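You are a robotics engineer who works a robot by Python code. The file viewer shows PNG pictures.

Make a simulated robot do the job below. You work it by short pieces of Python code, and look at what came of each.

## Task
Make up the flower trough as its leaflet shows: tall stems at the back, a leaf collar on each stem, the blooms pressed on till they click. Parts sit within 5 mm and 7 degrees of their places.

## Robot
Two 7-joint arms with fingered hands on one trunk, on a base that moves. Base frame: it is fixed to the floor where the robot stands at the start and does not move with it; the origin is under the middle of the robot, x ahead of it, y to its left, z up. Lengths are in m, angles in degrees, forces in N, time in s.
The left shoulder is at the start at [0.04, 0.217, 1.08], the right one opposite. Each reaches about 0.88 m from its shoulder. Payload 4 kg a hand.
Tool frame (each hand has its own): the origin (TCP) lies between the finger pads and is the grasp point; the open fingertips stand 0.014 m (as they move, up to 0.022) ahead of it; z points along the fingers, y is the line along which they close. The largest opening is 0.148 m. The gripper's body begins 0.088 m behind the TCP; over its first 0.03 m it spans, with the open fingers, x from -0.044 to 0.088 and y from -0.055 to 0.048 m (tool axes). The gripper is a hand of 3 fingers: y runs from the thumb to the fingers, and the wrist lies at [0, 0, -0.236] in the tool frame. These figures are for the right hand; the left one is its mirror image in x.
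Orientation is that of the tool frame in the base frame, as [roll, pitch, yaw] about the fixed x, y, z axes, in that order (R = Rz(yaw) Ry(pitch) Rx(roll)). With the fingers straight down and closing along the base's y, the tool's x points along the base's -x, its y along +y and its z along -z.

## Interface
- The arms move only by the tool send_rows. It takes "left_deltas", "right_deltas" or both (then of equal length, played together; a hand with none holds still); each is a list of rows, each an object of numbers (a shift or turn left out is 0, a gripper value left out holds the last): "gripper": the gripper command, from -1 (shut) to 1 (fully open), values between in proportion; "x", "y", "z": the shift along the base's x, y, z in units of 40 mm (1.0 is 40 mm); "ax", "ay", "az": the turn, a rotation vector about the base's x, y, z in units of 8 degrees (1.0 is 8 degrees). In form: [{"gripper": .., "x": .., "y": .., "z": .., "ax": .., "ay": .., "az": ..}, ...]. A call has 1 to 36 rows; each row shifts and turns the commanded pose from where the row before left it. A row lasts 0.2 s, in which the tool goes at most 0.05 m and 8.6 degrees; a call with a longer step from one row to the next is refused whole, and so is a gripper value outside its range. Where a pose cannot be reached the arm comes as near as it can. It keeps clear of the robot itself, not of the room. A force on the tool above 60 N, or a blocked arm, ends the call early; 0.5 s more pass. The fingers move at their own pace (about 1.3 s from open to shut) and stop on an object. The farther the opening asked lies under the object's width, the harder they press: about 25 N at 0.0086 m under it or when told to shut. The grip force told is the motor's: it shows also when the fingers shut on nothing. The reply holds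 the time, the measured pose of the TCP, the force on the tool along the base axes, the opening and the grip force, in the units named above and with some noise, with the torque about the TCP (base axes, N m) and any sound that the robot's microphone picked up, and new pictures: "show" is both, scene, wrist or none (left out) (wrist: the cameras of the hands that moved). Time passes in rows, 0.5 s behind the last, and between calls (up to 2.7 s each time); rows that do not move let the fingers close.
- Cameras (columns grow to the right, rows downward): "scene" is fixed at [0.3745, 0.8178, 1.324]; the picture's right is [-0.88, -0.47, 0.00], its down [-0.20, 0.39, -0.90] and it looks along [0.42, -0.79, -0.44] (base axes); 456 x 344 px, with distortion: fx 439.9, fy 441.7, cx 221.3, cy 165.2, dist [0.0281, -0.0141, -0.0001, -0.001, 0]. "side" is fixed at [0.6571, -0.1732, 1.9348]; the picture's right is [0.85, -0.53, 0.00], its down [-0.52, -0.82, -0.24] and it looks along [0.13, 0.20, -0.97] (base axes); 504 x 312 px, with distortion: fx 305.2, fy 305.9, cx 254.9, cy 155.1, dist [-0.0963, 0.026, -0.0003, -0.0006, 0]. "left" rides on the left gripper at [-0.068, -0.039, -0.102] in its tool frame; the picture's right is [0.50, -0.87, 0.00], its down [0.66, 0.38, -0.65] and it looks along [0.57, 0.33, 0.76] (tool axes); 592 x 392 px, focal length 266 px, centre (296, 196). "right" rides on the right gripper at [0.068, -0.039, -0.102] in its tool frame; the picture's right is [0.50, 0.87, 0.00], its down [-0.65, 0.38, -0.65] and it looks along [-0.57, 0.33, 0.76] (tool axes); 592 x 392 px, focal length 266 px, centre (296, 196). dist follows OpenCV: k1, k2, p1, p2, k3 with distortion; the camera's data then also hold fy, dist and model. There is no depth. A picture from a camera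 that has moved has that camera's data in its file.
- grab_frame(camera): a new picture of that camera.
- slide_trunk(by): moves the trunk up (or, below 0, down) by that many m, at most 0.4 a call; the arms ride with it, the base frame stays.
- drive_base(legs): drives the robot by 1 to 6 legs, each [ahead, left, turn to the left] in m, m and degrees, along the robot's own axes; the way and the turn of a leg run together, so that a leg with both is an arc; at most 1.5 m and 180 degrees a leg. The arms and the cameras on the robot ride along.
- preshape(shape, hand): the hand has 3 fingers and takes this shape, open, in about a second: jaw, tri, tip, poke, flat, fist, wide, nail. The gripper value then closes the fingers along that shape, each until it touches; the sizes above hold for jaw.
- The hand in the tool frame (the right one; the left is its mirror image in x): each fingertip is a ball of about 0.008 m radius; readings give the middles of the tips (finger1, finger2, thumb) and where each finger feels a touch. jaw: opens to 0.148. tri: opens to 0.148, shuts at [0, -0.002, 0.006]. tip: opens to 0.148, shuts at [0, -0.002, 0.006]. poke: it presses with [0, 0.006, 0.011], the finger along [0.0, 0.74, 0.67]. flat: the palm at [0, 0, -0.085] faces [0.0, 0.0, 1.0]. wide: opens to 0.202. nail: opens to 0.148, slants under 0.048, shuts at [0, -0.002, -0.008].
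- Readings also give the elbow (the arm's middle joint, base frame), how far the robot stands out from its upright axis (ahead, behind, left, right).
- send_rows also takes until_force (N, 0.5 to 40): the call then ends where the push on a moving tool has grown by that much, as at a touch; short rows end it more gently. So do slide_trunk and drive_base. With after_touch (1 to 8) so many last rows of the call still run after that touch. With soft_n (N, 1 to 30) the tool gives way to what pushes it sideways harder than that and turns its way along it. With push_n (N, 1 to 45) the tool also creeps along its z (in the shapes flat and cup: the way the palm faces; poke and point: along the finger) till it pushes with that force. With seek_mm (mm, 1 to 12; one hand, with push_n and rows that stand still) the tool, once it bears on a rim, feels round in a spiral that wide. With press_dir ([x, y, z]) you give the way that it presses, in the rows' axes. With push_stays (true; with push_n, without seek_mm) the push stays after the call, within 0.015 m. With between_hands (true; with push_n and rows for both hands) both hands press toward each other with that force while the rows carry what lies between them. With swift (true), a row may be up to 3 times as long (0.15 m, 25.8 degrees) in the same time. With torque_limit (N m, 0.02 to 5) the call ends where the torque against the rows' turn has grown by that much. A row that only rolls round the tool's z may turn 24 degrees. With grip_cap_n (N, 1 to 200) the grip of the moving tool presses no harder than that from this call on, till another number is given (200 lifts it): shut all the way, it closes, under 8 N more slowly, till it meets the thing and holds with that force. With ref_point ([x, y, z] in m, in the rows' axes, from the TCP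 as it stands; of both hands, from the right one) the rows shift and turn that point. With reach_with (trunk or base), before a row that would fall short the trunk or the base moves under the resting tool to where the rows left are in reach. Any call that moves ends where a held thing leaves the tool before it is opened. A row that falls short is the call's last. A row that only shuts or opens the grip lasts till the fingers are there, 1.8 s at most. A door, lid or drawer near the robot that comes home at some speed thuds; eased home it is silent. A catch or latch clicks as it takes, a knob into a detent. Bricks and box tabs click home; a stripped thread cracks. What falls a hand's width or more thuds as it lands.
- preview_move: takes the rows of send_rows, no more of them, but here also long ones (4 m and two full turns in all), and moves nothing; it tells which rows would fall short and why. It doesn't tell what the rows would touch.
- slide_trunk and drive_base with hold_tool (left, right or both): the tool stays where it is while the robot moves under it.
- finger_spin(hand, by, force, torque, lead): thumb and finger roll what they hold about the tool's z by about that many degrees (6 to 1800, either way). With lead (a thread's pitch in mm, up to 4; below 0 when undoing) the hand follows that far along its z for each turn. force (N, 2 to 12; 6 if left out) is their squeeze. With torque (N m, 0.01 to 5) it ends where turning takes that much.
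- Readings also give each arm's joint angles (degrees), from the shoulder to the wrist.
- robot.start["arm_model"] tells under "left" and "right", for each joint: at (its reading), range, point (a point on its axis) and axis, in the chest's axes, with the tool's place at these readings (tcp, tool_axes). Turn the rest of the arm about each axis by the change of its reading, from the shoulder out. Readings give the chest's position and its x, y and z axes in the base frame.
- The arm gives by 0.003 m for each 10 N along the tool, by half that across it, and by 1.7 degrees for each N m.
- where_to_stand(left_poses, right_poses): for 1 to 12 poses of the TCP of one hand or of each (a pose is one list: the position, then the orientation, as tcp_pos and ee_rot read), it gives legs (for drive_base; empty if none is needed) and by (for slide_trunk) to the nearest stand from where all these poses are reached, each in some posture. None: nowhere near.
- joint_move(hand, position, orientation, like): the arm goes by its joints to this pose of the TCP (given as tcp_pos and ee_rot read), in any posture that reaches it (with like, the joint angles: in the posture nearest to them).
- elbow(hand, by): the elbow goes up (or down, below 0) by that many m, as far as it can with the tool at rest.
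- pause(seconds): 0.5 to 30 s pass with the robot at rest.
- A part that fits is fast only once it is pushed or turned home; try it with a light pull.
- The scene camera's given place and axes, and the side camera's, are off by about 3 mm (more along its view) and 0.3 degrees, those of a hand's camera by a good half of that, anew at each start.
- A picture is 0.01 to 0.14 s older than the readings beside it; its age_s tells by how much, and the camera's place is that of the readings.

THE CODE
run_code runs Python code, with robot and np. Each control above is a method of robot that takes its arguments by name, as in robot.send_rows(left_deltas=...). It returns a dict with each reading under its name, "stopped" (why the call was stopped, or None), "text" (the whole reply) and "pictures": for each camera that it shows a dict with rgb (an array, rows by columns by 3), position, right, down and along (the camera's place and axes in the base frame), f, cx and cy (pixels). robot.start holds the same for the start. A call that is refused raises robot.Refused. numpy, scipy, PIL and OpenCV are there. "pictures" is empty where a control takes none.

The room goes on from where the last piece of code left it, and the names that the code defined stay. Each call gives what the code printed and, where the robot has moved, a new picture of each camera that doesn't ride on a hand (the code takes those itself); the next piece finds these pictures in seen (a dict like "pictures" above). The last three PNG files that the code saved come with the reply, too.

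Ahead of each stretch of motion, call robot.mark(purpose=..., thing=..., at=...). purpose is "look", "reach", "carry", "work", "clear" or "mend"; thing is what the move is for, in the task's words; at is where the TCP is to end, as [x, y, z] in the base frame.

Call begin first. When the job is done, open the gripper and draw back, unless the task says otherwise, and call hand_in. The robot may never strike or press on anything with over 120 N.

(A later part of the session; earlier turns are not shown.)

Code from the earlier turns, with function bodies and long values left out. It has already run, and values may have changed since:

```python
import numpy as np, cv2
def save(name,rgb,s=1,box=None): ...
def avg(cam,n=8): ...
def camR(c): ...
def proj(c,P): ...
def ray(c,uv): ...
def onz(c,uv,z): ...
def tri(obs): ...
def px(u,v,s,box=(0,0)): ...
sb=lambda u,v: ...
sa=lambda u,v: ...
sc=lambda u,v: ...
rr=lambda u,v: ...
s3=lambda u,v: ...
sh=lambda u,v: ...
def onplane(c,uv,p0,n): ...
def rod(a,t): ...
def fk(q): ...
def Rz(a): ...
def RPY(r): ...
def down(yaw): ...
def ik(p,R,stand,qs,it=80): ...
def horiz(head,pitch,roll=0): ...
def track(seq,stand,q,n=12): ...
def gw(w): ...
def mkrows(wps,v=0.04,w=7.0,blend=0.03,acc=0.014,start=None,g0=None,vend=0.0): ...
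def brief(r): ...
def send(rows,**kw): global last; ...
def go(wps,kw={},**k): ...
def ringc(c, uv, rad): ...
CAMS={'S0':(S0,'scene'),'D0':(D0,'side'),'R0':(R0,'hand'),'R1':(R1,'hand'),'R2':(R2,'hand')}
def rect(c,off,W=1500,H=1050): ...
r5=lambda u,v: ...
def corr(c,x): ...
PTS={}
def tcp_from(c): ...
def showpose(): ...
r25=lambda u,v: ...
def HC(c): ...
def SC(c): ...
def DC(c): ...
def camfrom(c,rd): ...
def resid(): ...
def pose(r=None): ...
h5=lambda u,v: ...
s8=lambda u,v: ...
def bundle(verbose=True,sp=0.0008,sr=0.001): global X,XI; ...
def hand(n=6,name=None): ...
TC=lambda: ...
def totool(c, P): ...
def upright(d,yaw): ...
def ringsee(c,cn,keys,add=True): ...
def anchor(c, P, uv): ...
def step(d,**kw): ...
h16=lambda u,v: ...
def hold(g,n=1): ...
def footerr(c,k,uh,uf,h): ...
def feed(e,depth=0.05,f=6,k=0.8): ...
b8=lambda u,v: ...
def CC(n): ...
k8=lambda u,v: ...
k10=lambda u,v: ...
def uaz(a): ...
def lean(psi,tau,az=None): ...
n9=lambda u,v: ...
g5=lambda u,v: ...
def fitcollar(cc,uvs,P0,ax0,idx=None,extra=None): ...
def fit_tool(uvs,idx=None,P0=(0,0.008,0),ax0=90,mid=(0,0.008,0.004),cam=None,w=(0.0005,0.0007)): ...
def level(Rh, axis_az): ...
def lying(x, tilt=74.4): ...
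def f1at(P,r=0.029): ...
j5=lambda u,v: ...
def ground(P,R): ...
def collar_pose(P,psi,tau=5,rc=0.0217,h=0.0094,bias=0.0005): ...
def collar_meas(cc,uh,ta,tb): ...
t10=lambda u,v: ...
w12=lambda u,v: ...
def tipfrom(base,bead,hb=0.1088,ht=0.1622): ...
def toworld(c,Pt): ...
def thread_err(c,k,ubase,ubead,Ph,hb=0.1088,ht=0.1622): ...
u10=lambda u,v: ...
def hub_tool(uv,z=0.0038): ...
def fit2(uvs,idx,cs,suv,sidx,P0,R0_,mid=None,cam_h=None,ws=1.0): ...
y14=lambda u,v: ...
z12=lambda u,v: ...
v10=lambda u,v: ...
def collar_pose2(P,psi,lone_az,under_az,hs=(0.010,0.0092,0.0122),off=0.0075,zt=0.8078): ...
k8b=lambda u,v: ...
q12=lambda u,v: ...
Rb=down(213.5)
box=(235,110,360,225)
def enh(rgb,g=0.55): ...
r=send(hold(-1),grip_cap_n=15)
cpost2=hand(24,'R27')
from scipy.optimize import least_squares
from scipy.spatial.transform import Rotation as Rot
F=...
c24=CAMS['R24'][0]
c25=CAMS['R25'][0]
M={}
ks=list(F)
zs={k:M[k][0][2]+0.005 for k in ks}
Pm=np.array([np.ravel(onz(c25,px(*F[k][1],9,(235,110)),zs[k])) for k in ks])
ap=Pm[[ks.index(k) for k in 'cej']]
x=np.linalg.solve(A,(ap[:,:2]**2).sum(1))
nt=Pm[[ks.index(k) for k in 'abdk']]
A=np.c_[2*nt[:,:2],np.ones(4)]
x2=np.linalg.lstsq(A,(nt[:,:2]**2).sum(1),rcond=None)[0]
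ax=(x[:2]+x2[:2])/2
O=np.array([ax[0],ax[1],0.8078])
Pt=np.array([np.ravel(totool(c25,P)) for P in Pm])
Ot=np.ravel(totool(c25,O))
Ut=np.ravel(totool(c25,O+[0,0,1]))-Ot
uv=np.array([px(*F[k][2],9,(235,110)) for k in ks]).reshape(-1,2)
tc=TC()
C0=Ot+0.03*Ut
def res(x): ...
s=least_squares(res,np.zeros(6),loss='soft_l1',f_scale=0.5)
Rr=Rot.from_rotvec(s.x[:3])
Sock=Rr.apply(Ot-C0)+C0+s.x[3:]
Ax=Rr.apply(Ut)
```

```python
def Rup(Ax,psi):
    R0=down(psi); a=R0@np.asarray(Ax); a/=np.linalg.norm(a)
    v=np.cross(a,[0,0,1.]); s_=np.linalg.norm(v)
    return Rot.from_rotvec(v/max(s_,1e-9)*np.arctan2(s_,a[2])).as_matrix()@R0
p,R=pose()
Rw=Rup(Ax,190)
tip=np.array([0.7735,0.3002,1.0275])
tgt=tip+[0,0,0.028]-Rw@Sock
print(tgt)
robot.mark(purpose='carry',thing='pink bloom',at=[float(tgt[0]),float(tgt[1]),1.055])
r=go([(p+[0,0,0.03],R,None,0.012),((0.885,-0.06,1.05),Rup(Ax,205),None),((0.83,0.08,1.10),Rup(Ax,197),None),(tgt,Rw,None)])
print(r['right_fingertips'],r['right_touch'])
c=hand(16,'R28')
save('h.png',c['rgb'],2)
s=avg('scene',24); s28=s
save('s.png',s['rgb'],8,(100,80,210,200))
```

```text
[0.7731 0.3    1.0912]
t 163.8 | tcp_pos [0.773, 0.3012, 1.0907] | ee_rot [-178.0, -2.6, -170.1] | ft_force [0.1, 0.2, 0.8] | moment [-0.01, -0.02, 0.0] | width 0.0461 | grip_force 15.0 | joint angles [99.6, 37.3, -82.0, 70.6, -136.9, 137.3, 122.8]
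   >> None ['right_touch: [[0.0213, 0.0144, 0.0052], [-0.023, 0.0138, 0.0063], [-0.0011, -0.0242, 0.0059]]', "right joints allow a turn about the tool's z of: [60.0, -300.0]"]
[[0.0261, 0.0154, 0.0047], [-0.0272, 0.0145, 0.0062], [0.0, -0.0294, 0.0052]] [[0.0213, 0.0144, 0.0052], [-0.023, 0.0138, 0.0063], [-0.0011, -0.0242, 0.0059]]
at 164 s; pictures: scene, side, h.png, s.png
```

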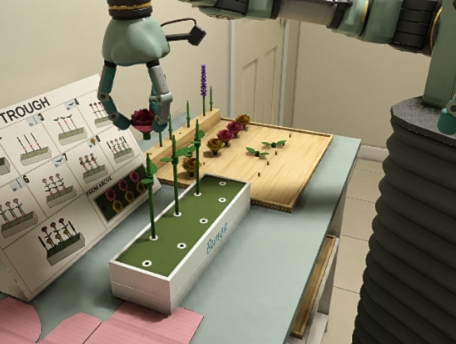

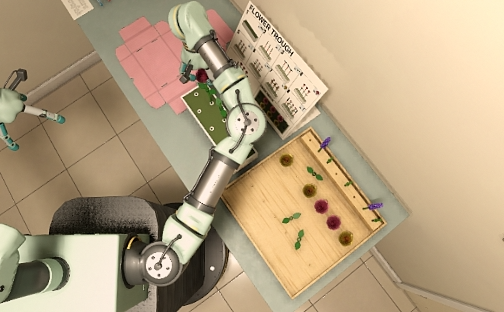

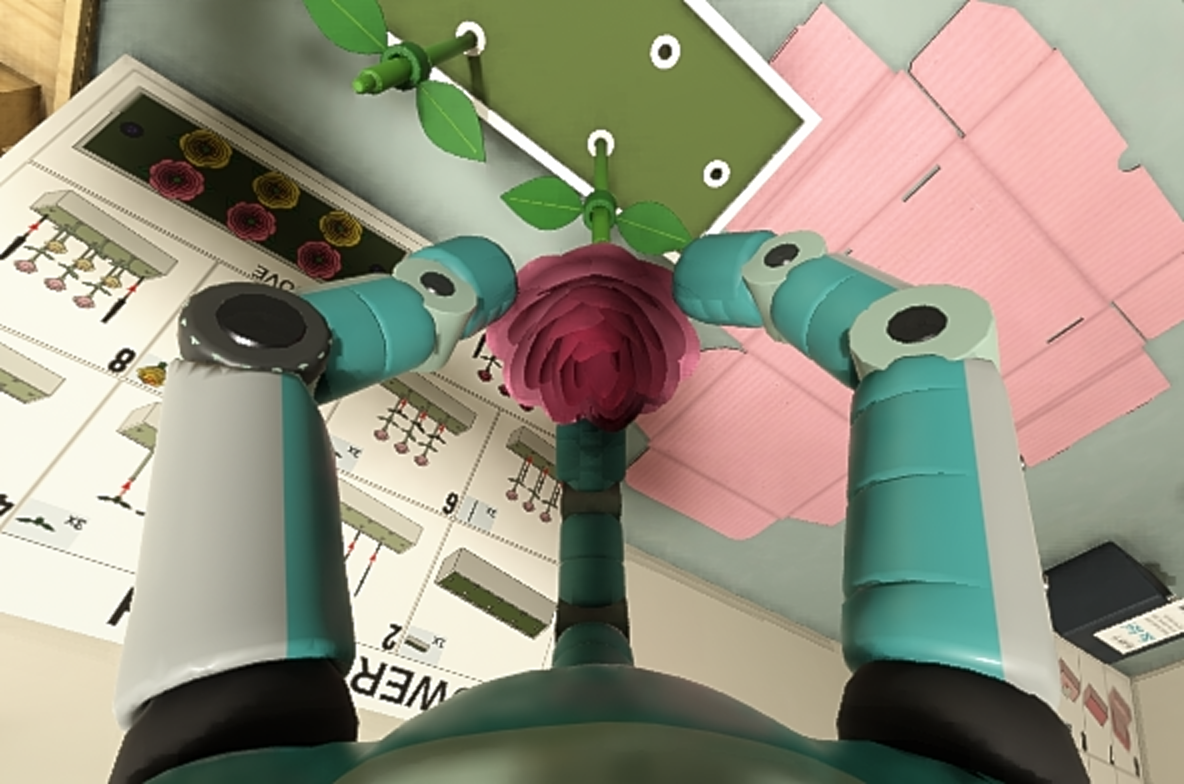

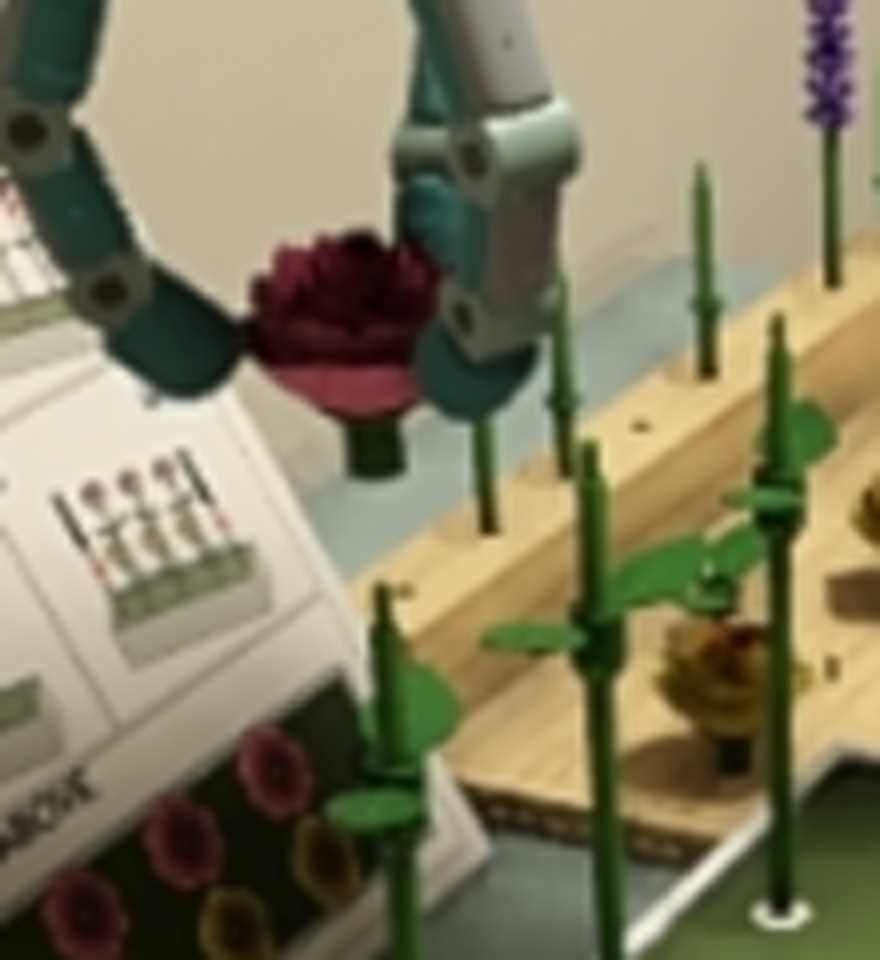

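```python
c28=CAMS['R28'][0]
save('h.png',enh(c28['rgb'],0.7),7,(235,60,360,220))
save('s.png',enh(s28['rgb'],0.7),14,(120,100,170,175))
cs=CC('S0')
p,R=pose()
Sw=p+R@Sock
print('sock pred',Sw,(proj(cs,Sw)-[120,100]+.5)*14,'tip',(proj(cs,tip)-[120,100]+.5)*14)
for n in ['B1','F1','L','B2']: print(n,(proj(c28,PTS[n])))
print('bead',proj(c28,[0.773,0.3016,0.9738]),'tip',proj(c28,tip))
g=s28['rgb'].astype(float)
np.set_printoptions(linewidth=220)
for v in range(130,142): print(v,np.round(g[v,139:156].mean(1)).astype(int))
for v in range(150,168): print(v,np.round(g[v,141:156,2]).astype(int))
```

```text
sock pred [0.7735 0.3013 1.055 ] [[379.7171 515.8358]] tip [[401.4601 735.674 ]]
B1 [[299.4503  71.9181]]
F1 [[331.4561  25.8027]]
L [[357.4183  86.6002]]
B2 [[234.0932  19.5611]]
bead [[296.8631 101.5634]] tip [[294.508  127.1467]]
130 [88 73 79 82 80 80 81 80 80 80 74 54 55 87 96 62 41]
131 [141  76  48  45  56  65  66  61  50  34  26  55 122 158 160 123  65]
132 [179 172 120  61  31  25  25  28  27  28  44 119 164 159 149 144 130]
133 [175 177 172 123  49  24  24  24  25  23  45 131 156 146 145 147 154]
134 [169 170 174 142  58  17  18  19  20  18  36 113 147 146 148 148 154]
135 [165 168 172 148  65  19  19  21  22  21  28  89 150 150 150 152 155]
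136 [161 162 167 155  73  23  20  22  23  22  27  83 157 154 153 155 157]
137 [161 162 164 157  77  24  22  24  25  23  24  78 162 160 159 160 161]
138 [163 161 162 158  81  28  21  21  20  20  26  73 161 164 164 165 164]
139 [163 160 152 147  99  62  44  40  44  56  85 128 165 166 165 165 165]
140 [160 154 146 145 141 139 130 124 133 142 156 167 166 164 163 163 163]
141 [145 146 148 147 154 160 162 164 167 168 168 166 163 162 162 163 163]
150 [170 156 155 152 148 148 147 142 141 141 138 132 128 129 133]
151 [187 164 150 146 149 152 144 139 140 138 129 126 130 137 139]
152 [192 173 150 150 153 135 104 125 138 122 125 132 137 141 140]
153 [189 181 162 152 147  98  26  55  92  75  93 135 140 141 140]
154 [182 184 168 151 144  88   6  33  85  76  95 136 140 141 139]
155 [172 182 175 155 138  93   8  37 132 145 142 142 139 139 136]
156 [179 176 178 162 144 105  12  30 131 149 142 141 140 135 110]
157 [179 172 180 175 164 112  17  21 108 151 142 138 127 102  81]
158 [180 173 174 181 173  68   6   7  55 143 142 119  86  75  77]
159 [178 175 167 179 180  54   9  18  32  83 100  84  75  78  81]
160 [174 175 168 173 180  57   6  14  23  37  62  78  81  81  79]
161 [171 172 170 158 177  76  14  15  26  36  62  86  86  82  79]
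162 [163 158 167 171 162  74  14  13  26  40  53  79  78  77  79]
163 [127 115 147 169 160  76  13  12  26  39  42  48  53  70  82]
164 [ 96  77 121 163 167  88  17  11  26  42  48  46  45  55  70]
165 [ 43  34  90 144 168 106  23  10  26  41  51  51  48  48  54]
166 [ 16  18  54 115 165 108  25  10  25  38  46  48  49  49  47]
167 [ 18  16  27  80 121  73  12   7  22  35  49  50  51  50  48]
at 164 s; pictures: h.png, s.png
```

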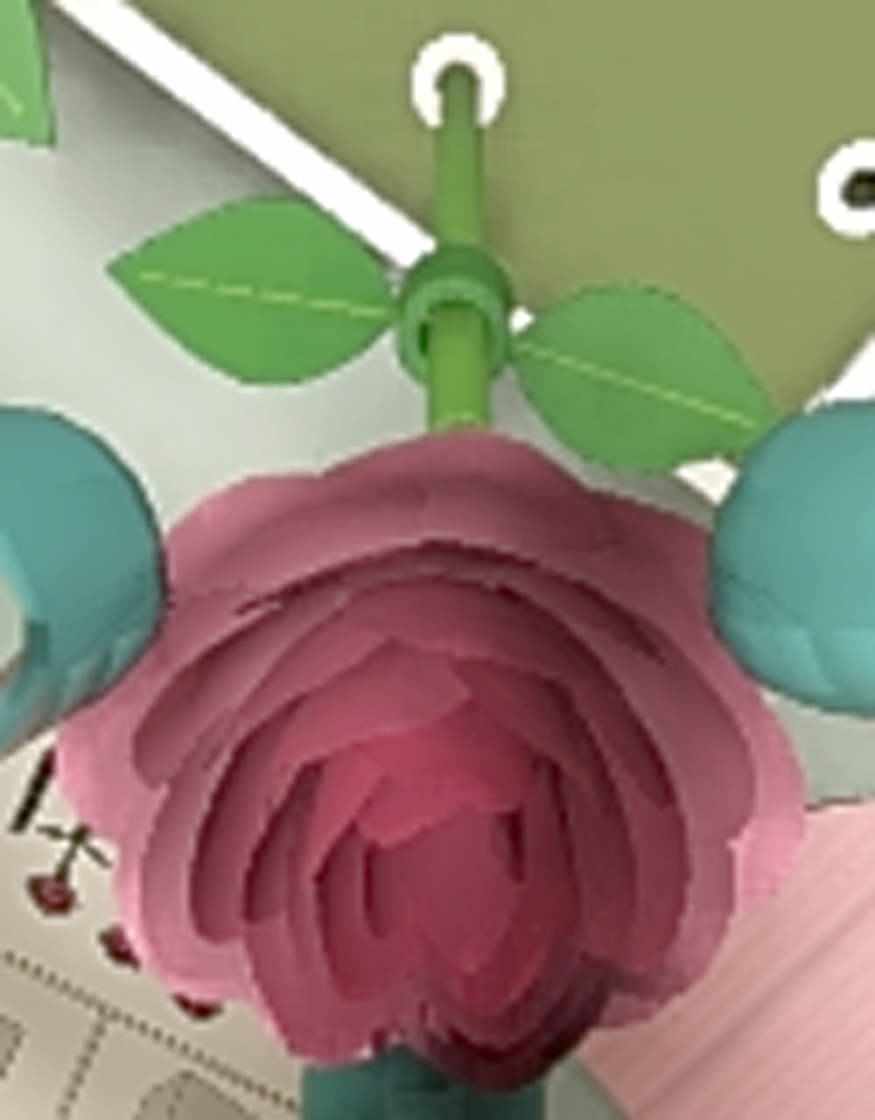

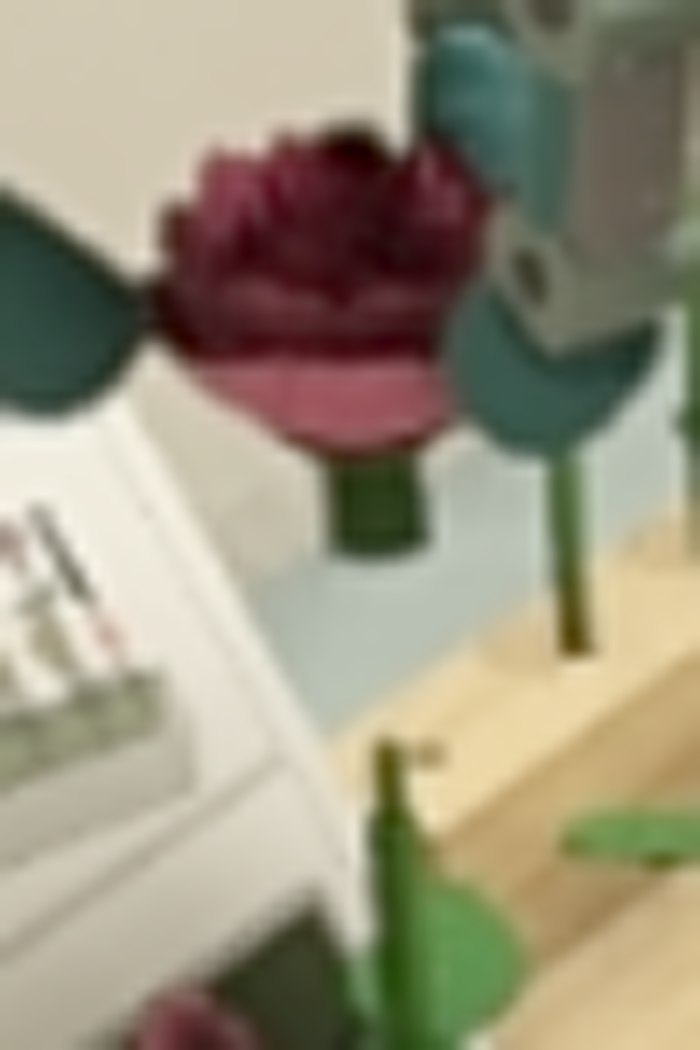

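```python
def plane_n(c,uv):
    d=np.ravel(ray(c,np.array(uv,float))); n=np.cross(d,[0,0,1.]); return n/np.linalg.norm(n)
def on_ray_z(c,uv,z): return np.ravel(onz(c,np.array(uv,float),z))
def two_planes(cons):
    A=np.array([n[:2] for n,P in cons]); b=np.array([n[:2]@P[:2] for n,P in cons]); return np.linalg.solve(A,b)
def bloom_err(c,u_stem,z_stem,us_peg,us_sock,Sock,ztip=1.0275,k=1.0):
    p,R=pose(); Sw=p+R@Sock
    nh=plane_n(c,u_stem); ns=plane_n(cs,us_peg); ns2=plane_n(cs,us_sock)
    T=two_planes([(nh,np.array(c['position'])),(ns,np.array(cs['position']))])
    S=two_planes([(nh,Sw),(ns2,np.array(cs['position']))])
    def zat(uv,xy):
        d=np.ravel(ray(cs,np.array(uv,float))); o=np.array(cs['position']); t=np.linalg.norm(xy-o[:2])/np.linalg.norm(d[:2]); return (o+t*d)[2]
    print('peg',T,zat(us_peg,T),'socket',S,zat(us_sock,S),'model',Sw,'angle',np.degrees(np.arccos(abs(nh@ns))))
    return np.r_[T-S,zat(us_peg,T)-zat(us_sock,S)]
e=bloom_err(c28,px(460,440,7,(235,60)),1.019,(147.3,153.0),(146.54,138.0),Sock)
print(e)
d=e+[0,0,0.004]
r=send([step([d[0]*0.6,d[1]*0.6,d[2]*0.35]),step([d[0]*0.4,d[1]*0.4,d[2]*0.45]),step([0,0,d[2]*0.2])])
c29=hand(16,'R29'); s29=avg('scene',24)
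save('h.png',enh(c29['rgb'],0.7),7,(235,60,360,220))
save('s.png',enh(s29['rgb'],0.7),14,(120,110,170,185))
g=s29['rgb'].astype(float)
for v in range(144,162): print(v,np.round(g[v,140:156,2]).astype(int))
```

```text
peg [0.7722 0.3043] 1.027735118455768 socket [0.7737 0.3016] 1.052240139640481 model [0.7735 0.3013 1.055 ] angle 86.30340337166699
[-0.0015  0.0027 -0.0245]
t 165.7 | tcp_pos [0.7714, 0.3019, 1.0688] | ee_rot [-178.2, -2.5, -170.1] | ft_force [0.0, 1.0, 0.0] | moment [0.0, 0.03, 0.03] | width 0.0462 | grip_force 14.6 | joint angles [96.7, 37.7, -80.6, 72.3, -137.2, 135.1, 125.2]
   >> None ['right_touch: [[0.0214, 0.0147, 0.0057], [-0.0238, 0.0148, 0.0059], [-0.0004, -0.0241, 0.005]]', "right joints allow a turn about the tool's z of: [60.0, -300.0]"]
144 [123  86  60  44  35  39  39  38  35  32  23  40  92 140 138  85]
145 [145 141 123  86  32  21  19  20  17  16  24  77 141 150 134 112]
146 [143 152 158 145  58  20  17  17  16  14  10  63 149 147 124 111]
147 [146 151 158 153  59  14  10   8   8   7   6  62 157 148 132 123]
148 [161 150 158 159  66  16  11  10   9   7   5  57 151 143 135 132]
149 [187 155 156 160  81  20  11  11  10   8   4  52 144 137 131 129]
150 [196 171 157 158  91  24  11  11  10   7   1  45 134 133 130 133]
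151 [196 189 165 151  95  22   7   9   8   3   2  53 128 134 137 138]
152 [191 194 174 154 144  66  31   3   9  31  44 118 141 139 141 140]
153 [181 191 183 166 160 154 100  13  28  93  86 103 139 140 141 141]
154 [169 184 185 170 153 149  94   8  21  88  84  99 137 141 141 140]
155 [180 173 184 177 156 140  96   8  28 134 148 144 142 140 139 136]
156 [187 181 178 180 163 145 107  13  24 133 153 143 140 140 135 110]
157 [183 180 173 180 176 165 113  20  16 106 157 144 138 127 102  81]
158 [180 181 174 174 181 174  69   6   0  45 149 144 119  87  75  77]
159 [176 178 175 168 180 181  56   5   0  12  87 103  85  76  78  81]
160 [172 174 175 168 173 181  60   9   4   1  33  66  79  81  81  79]
161 [168 171 172 170 158 177  77  16   6   3  32  65  87  86  82  79]
at 166 s; pictures: scene, side, h.png, s.png
```

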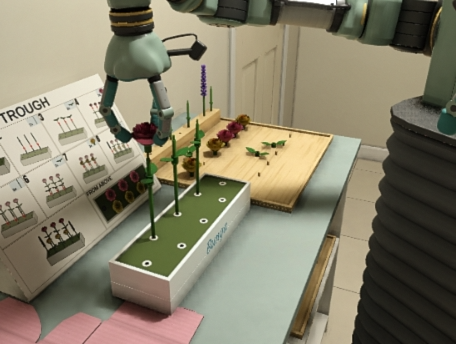

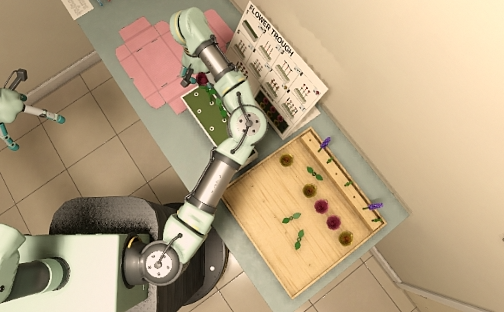

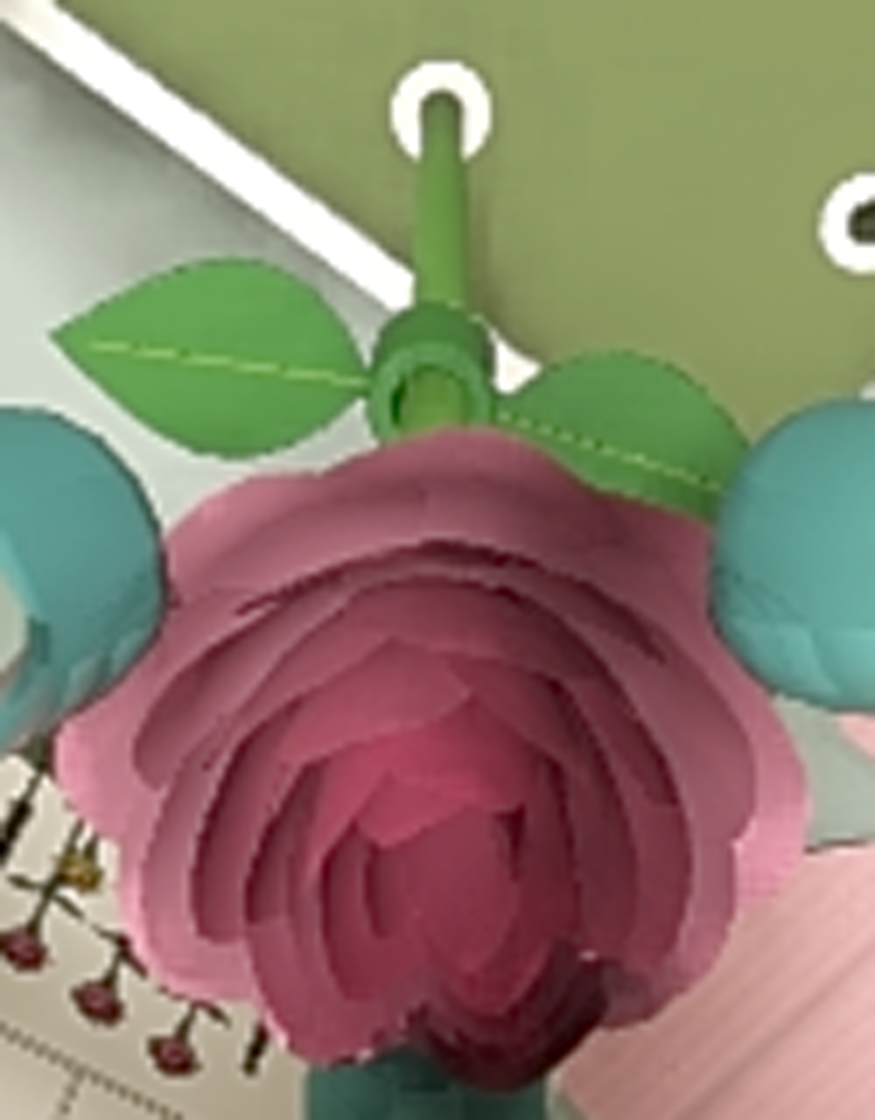

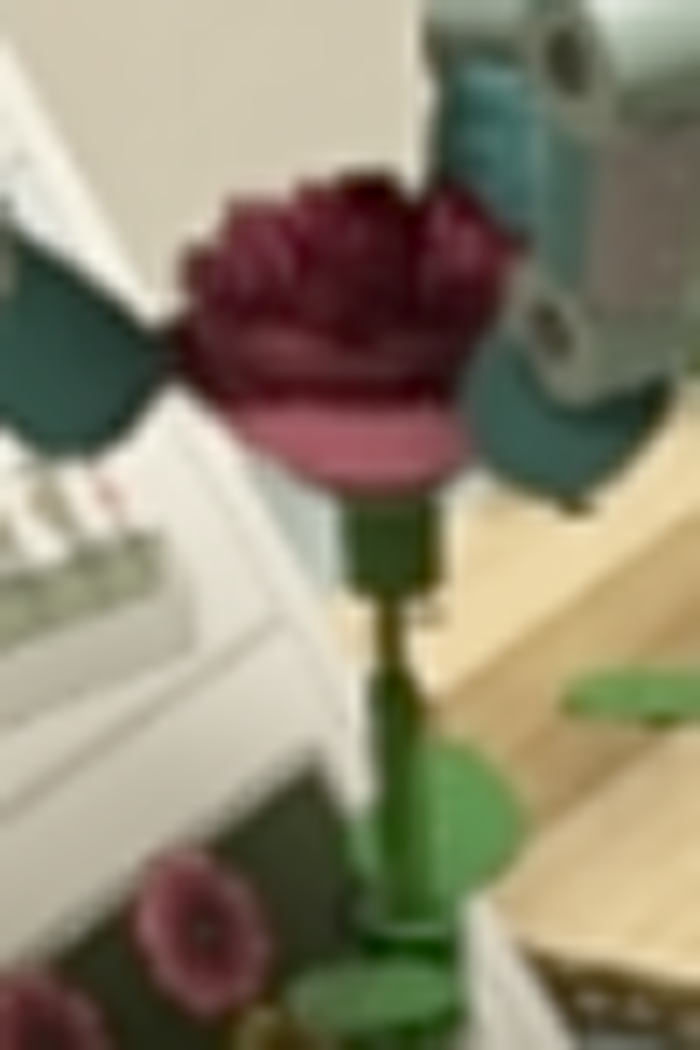

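```python
Sock=np.array([Sock[0],Sock[1],0.0384]) 
p,R=pose()
print('socket px',proj(c29,p+R@Sock), 'ring px',proj(c29,p+R@(Sock+0.031*Ax)))
ua=np.ravel(px(441,108,7,(235,60))); ub=np.ravel(px(434,400,7,(235,60)))
v=np.ravel(proj(c29,p+R@Sock-[0,0,0.003]))[1]
ut=ua+(ub-ua)*(v-ua[1])/(ub[1]-ua[1]); print(ut)
e=bloom_err(c29,ut,1.0275,(147.3,153.0),(147.62,150.9),Sock); print(e)
```

```text
socket px [[295.5544 144.7862]] ring px [[295.2623 172.7923]]
[295.9531 142.5079]
peg [0.773  0.3033] 1.027182427398789 socket [0.7726 0.3027] 1.0306882321032937 model [0.7718 0.3021 1.0303] angle 88.29227499962772
[ 0.0004  0.0007 -0.0035]
at 166 s; pictures: none, as the robot has not moved
```

```python
p0,R=pose()
robot.mark(purpose='work',thing='pink bloom',at=[float(p0[0]+e[0]),float(p0[1]+e[1]),float(p0[2]-0.0135)])
rows=[step([e[0],e[1],-0.0005]),step([0,0,-0.0015])]+[step([0,0,-0.002])]*8
r=send(rows,until_force=3)
print(pose()[0]-p0); print(r['text'][-600:])
c=hand(8); s=avg('scene',16)
save('h.png',enh(c['rgb'],0.7),7,(235,60,360,220))
save('s.png',enh(s['rgb'],0.7),14,(120,110,170,185))
```

```text
t 168.2 | tcp_pos [0.7734, 0.3044, 1.0586] | ee_rot [-178.2, -2.6, -170.2] | ft_force [-0.5, -0.4, 0.5] | moment [0.07, 0.02, 0.01] | width 0.0455 | grip_force 15.2 | joint angles [95.2, 37.9, -80.0, 72.5, -137.2, 133.8, 126.0]
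   >> stopped in row 10 (right hand): the force on the tool changed by as much as was asked; the commanded pose now lies on the row's line, as far along as the tool got ['right_touch: [[0.0203, 0.014, 0.0053], [-0.0227, 0.0152, 0.0051], [-0.0015, -0.0233, 0.0058]]', "right joints allow a turn about the tool's z of: [60.0, -310.0]", 'heard: snap', "stopped in row 10 (right hand): the force on the tool changed by as much as was asked; the commanded pose now lies on the row's line, as far along as the tool got"]
[ 0.002   0.0025 -0.0102]
oint angles: [95.2, 37.9, -80.0, 72.5, -137.2, 133.8, 126.0]
right_elbow: [0.7686, 0.0359, 1.2343]
right joints allow a turn about the tool's z of: [60.0, -310.0]
trunk travel left (down, up): [-0.369, 0.136]
robot x, y, heading: [0.2382, -0.0523, 59.8]
stands out: [0.648, 0.276, 0.492, 0.49]
chest position: [0.2402, -0.0485, 1.1989]
chest axes: [[0.5008, 0.8656, -0.0049], [-0.8656, 0.5008, 0.0002], [0.0027, 0.0041, 1.0]]
heard: snap
stopped in row 10 (right hand): the force on the tool changed by as much as was asked; the commanded pose now lies on the row's line, as far along as the tool got
at 168 s; pictures: scene, side, h.png, s.png
```

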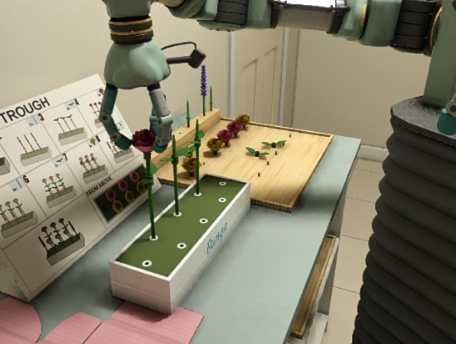

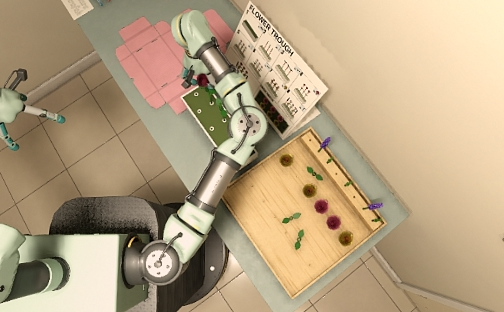

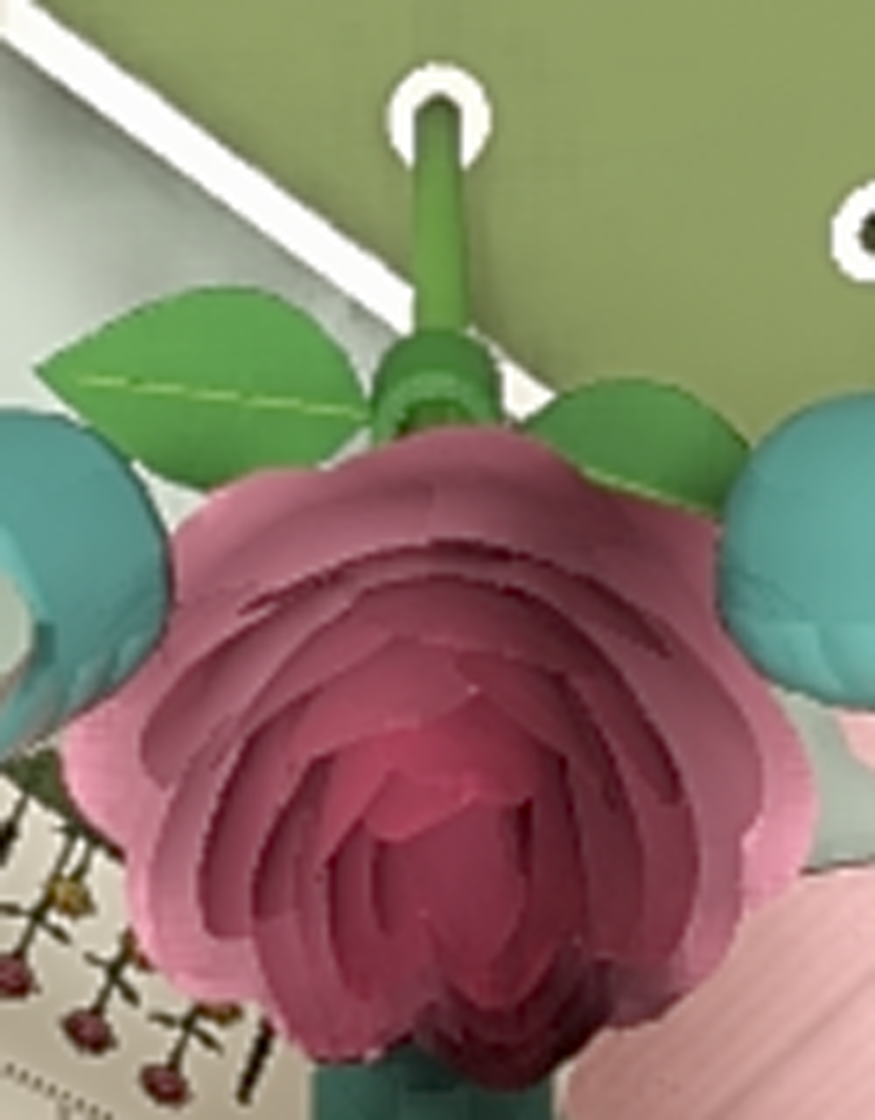

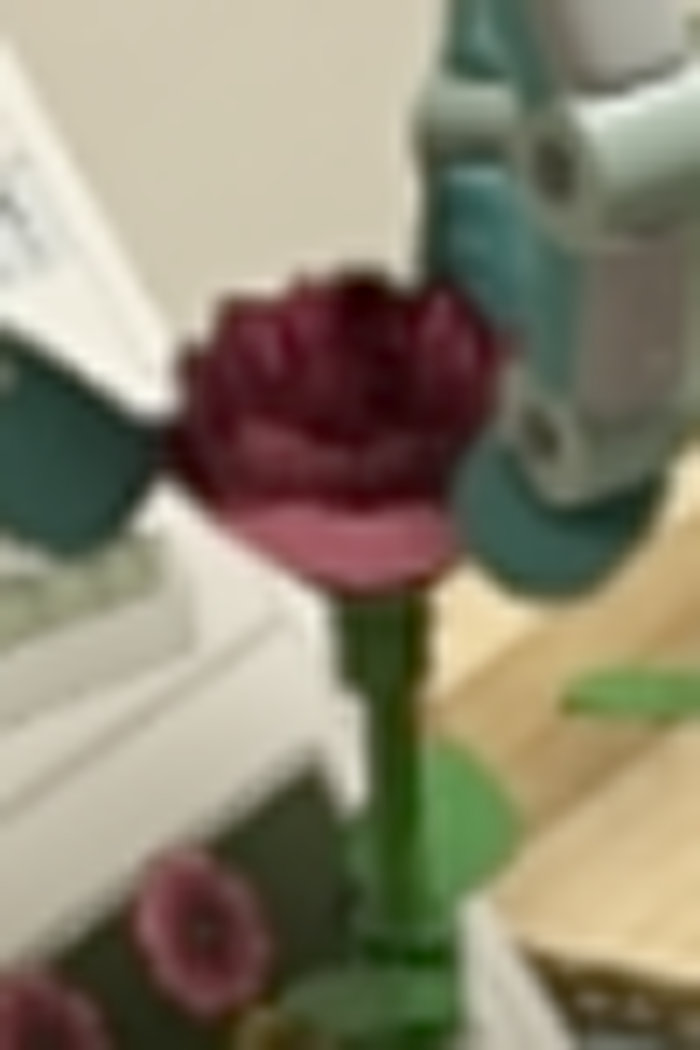

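```python
p0,R=pose(); cA=c; sA=s
r=send([step([0,0,0.002]),step([0,0,0.002]),step([0,0,0.001])],until_force=3)
print(pose()[0]-p0)
c=hand(8); s=avg('scene',16)
save('h.png',np.hstack([enh(cA['rgb'],0.7)[60:220,235:360],enh(c['rgb'],0.7)[60:220,235:360]]),5)
save('s.png',np.hstack([enh(sA['rgb'],0.7)[120:245,125:175],enh(s['rgb'],0.7)[120:245,125:175]]),8)
```

```text
t 169.1 | tcp_pos [0.7727, 0.3054, 1.063] | ee_rot [-178.2, -2.5, -170.1] | ft_force [-0.5, -0.1, -0.4] | moment [0.05, 0.0, 0.01] | width 0.0453 | grip_force 15.0 | joint angles [95.8, 37.8, -80.2, 72.2, -137.2, 134.1, 125.7]
   >> None ['right_touch: [[0.0208, 0.0143, 0.0049], [-0.0231, 0.0145, 0.0062], [-0.0012, -0.0241, 0.0047]]', "right joints allow a turn about the tool's z of: [60.0, -300.0]"]
[-0.0007  0.001   0.0044]
at 169 s; pictures: scene, side, h.png, s.png
```

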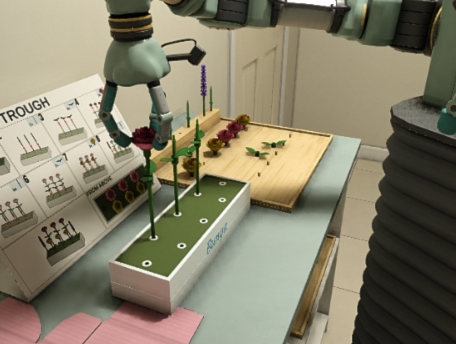

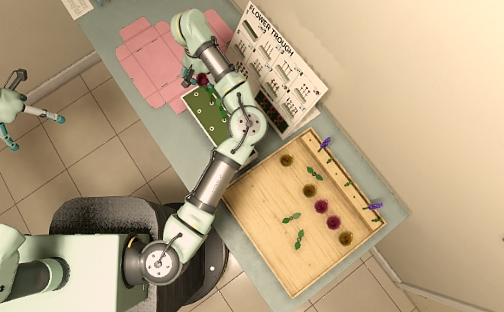

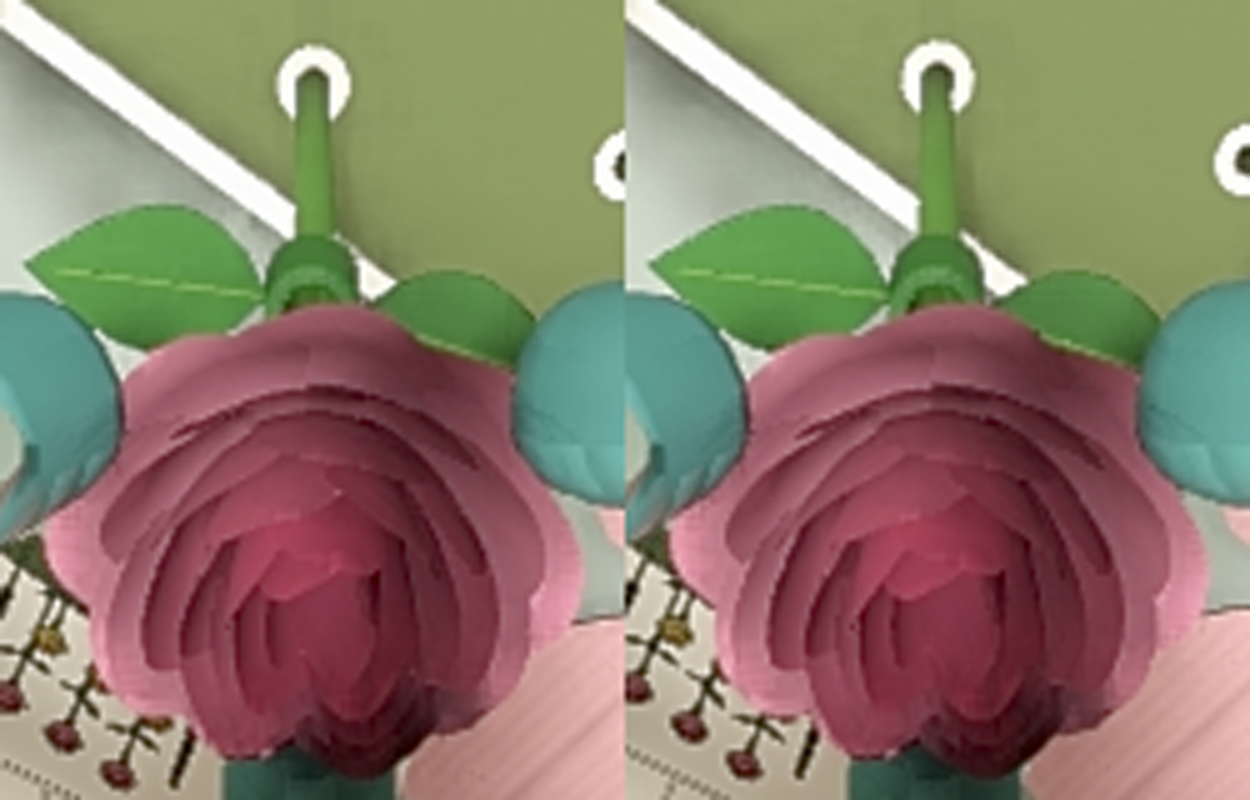

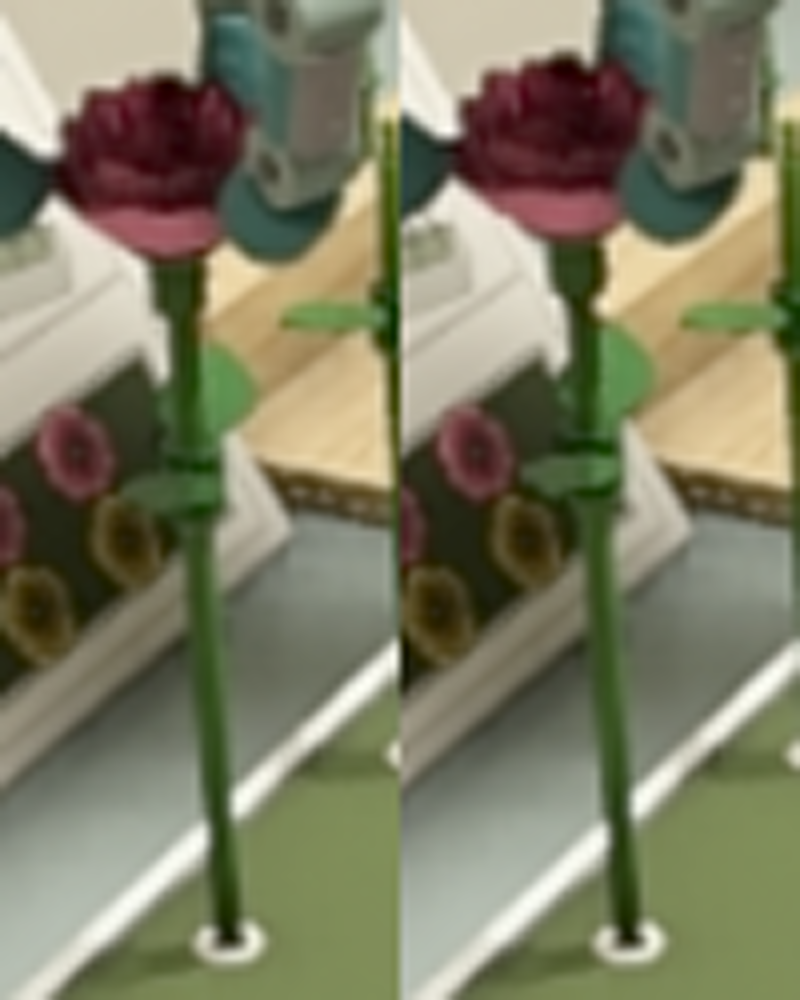

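```python
r=send([step([0,0,-0.002])]*6,until_force=3)
p,R=pose()
robot.mark(purpose='clear',thing='pink bloom',at=[float(p[0]),float(p[1]),1.105])
r=send(hold(gw(0.064)))
P2=np.array([0.9058,-0.2342,0.845])
robot.mark(purpose='reach',thing='pink bloom',at=P2.tolist())
r=go([(p+[0,0,0.055],R,None,0.025),((0.85,0.05,1.085),down(205),None),((P2[0],P2[1]+0.01,0.96),Rb,None),((P2[0],P2[1],0.89),Rb,None,0.025),(P2,Rb,None,0.015)])
cpre=hand(16,'R30')
save('h.png',cpre['rgb'],2)
s=avg('scene',16)
save('s.png',s['rgb'],4,(100,60,300,270))
```

```text
t 170.7 | tcp_pos [0.773, 0.3028, 1.059] | ee_rot [-178.3, -2.7, -170.0] | ft_force [-0.9, 0.7, 1.7] | moment [0.05, 0.03, -0.02] | width 0.0455 | grip_force 15.4 | joint angles [95.2, 38.0, -80.0, 72.5, -137.2, 133.6, 126.0]
   >> stopped in row 5 (right hand): the force on the tool changed by as much as was asked; the commanded pose now lies on the row's line, as far along as the tool got ['right_touch: [[0.0213, 0.0148, 0.0051], [-0.023, 0.0148, 0.0058], [-0.001, -0.0231, 0.0043]]', "right joints allow a turn about the tool's z of: [60.0, -310.0]", "stopped in row 5 (right hand): the force on the tool changed by as much as was asked; the commanded pose now lies on the row's line, as far along as the tool got"]
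t 171.8 | tcp_pos [0.7728, 0.3033, 1.0596] | ee_rot [-178.1, -2.5, -170.1] | ft_force [-0.6, -0.1, 0.2] | moment [0.01, 0.02, 0.0] | width 0.064 | grip_force 0.0 | joint angles [95.2, 37.9, -80.1, 72.6, -137.2, 133.8, 126.1]
   >> None ['right_mean force: [-0.27, 0.31, 0.93]', "right joints allow a turn about the tool's z of: [60.0, -310.0]"]
t 177.8 | tcp_pos [0.9048, -0.2343, 0.8426] | ee_rot [179.9, -0.2, -146.3] | ft_force [0.8, -0.4, -0.4] | moment [-0.04, -0.01, -0.03] | width 0.064 | grip_force 0.0 | joint angles [112.6, 115.1, -121.5, 94.3, -129.2, 95.8, 70.0]
   >> None ["right joints allow a turn about the tool's z of: [120.0, -250.0]"]
at 178 s; pictures: scene, side, h.png, s.png
```

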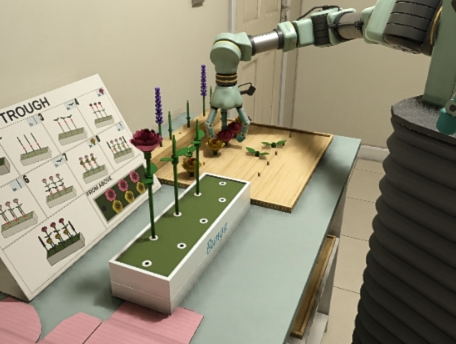

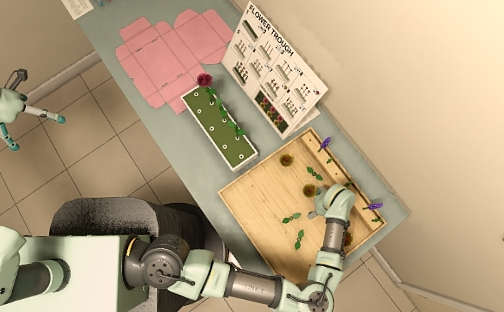

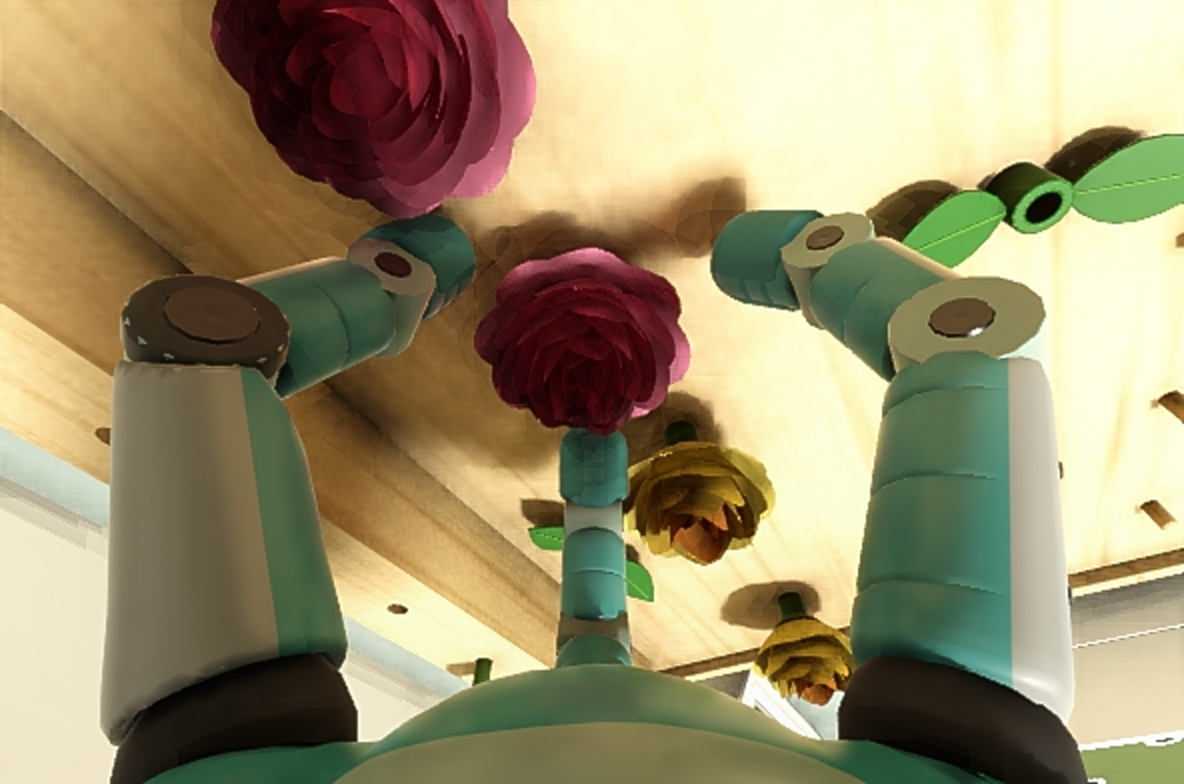

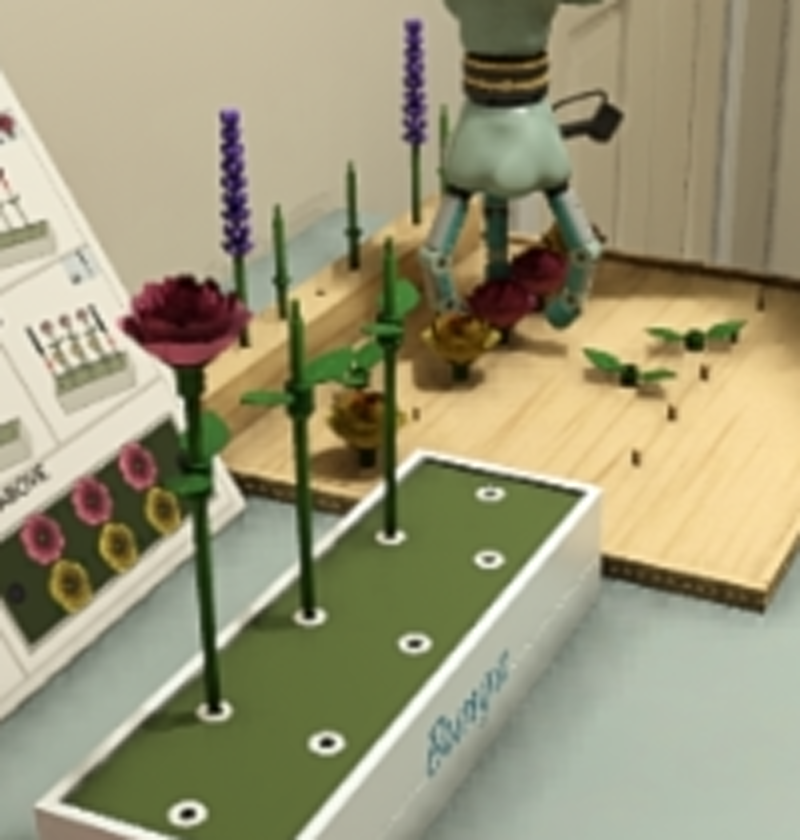

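```python
r=send([step([0.0016,-0.0007,0.0008])]+hold(-1),grip_cap_n=15)
print(r['right_fingertips'],r['right_touch'])
cpost=hand(24,'R31')
save('h0.png',enh(cpre['rgb']),9,box)
save('h.png',enh(cpost['rgb']),9,box)
```

```text
t 179.3 | tcp_pos [0.9073, -0.2335, 0.8439] | ee_rot [179.9, -0.2, -146.3] | ft_force [0.5, 0.3, 0.2] | moment [-0.02, -0.05, 0.0] | width 0.0462 | grip_force 14.7 | joint angles [112.5, 114.8, -121.4, 93.8, -129.0, 95.9, 69.8]
   >> None ['right_touch: [[0.023, 0.0133, 0.0045], [-0.0203, 0.0138, 0.0056], [0.0002, -0.0249, 0.0058]]', "right joints allow a turn about the tool's z of: [120.0, -250.0]"]
[[0.0281, 0.017, 0.0063], [-0.0266, 0.0148, 0.0047], [0.0007, -0.0298, 0.0055]] [[0.023, 0.0133, 0.0045], [-0.0203, 0.0138, 0.0056], [0.0002, -0.0249, 0.0058]]
at 179 s; pictures: scene, side, h0.png, h.png
```

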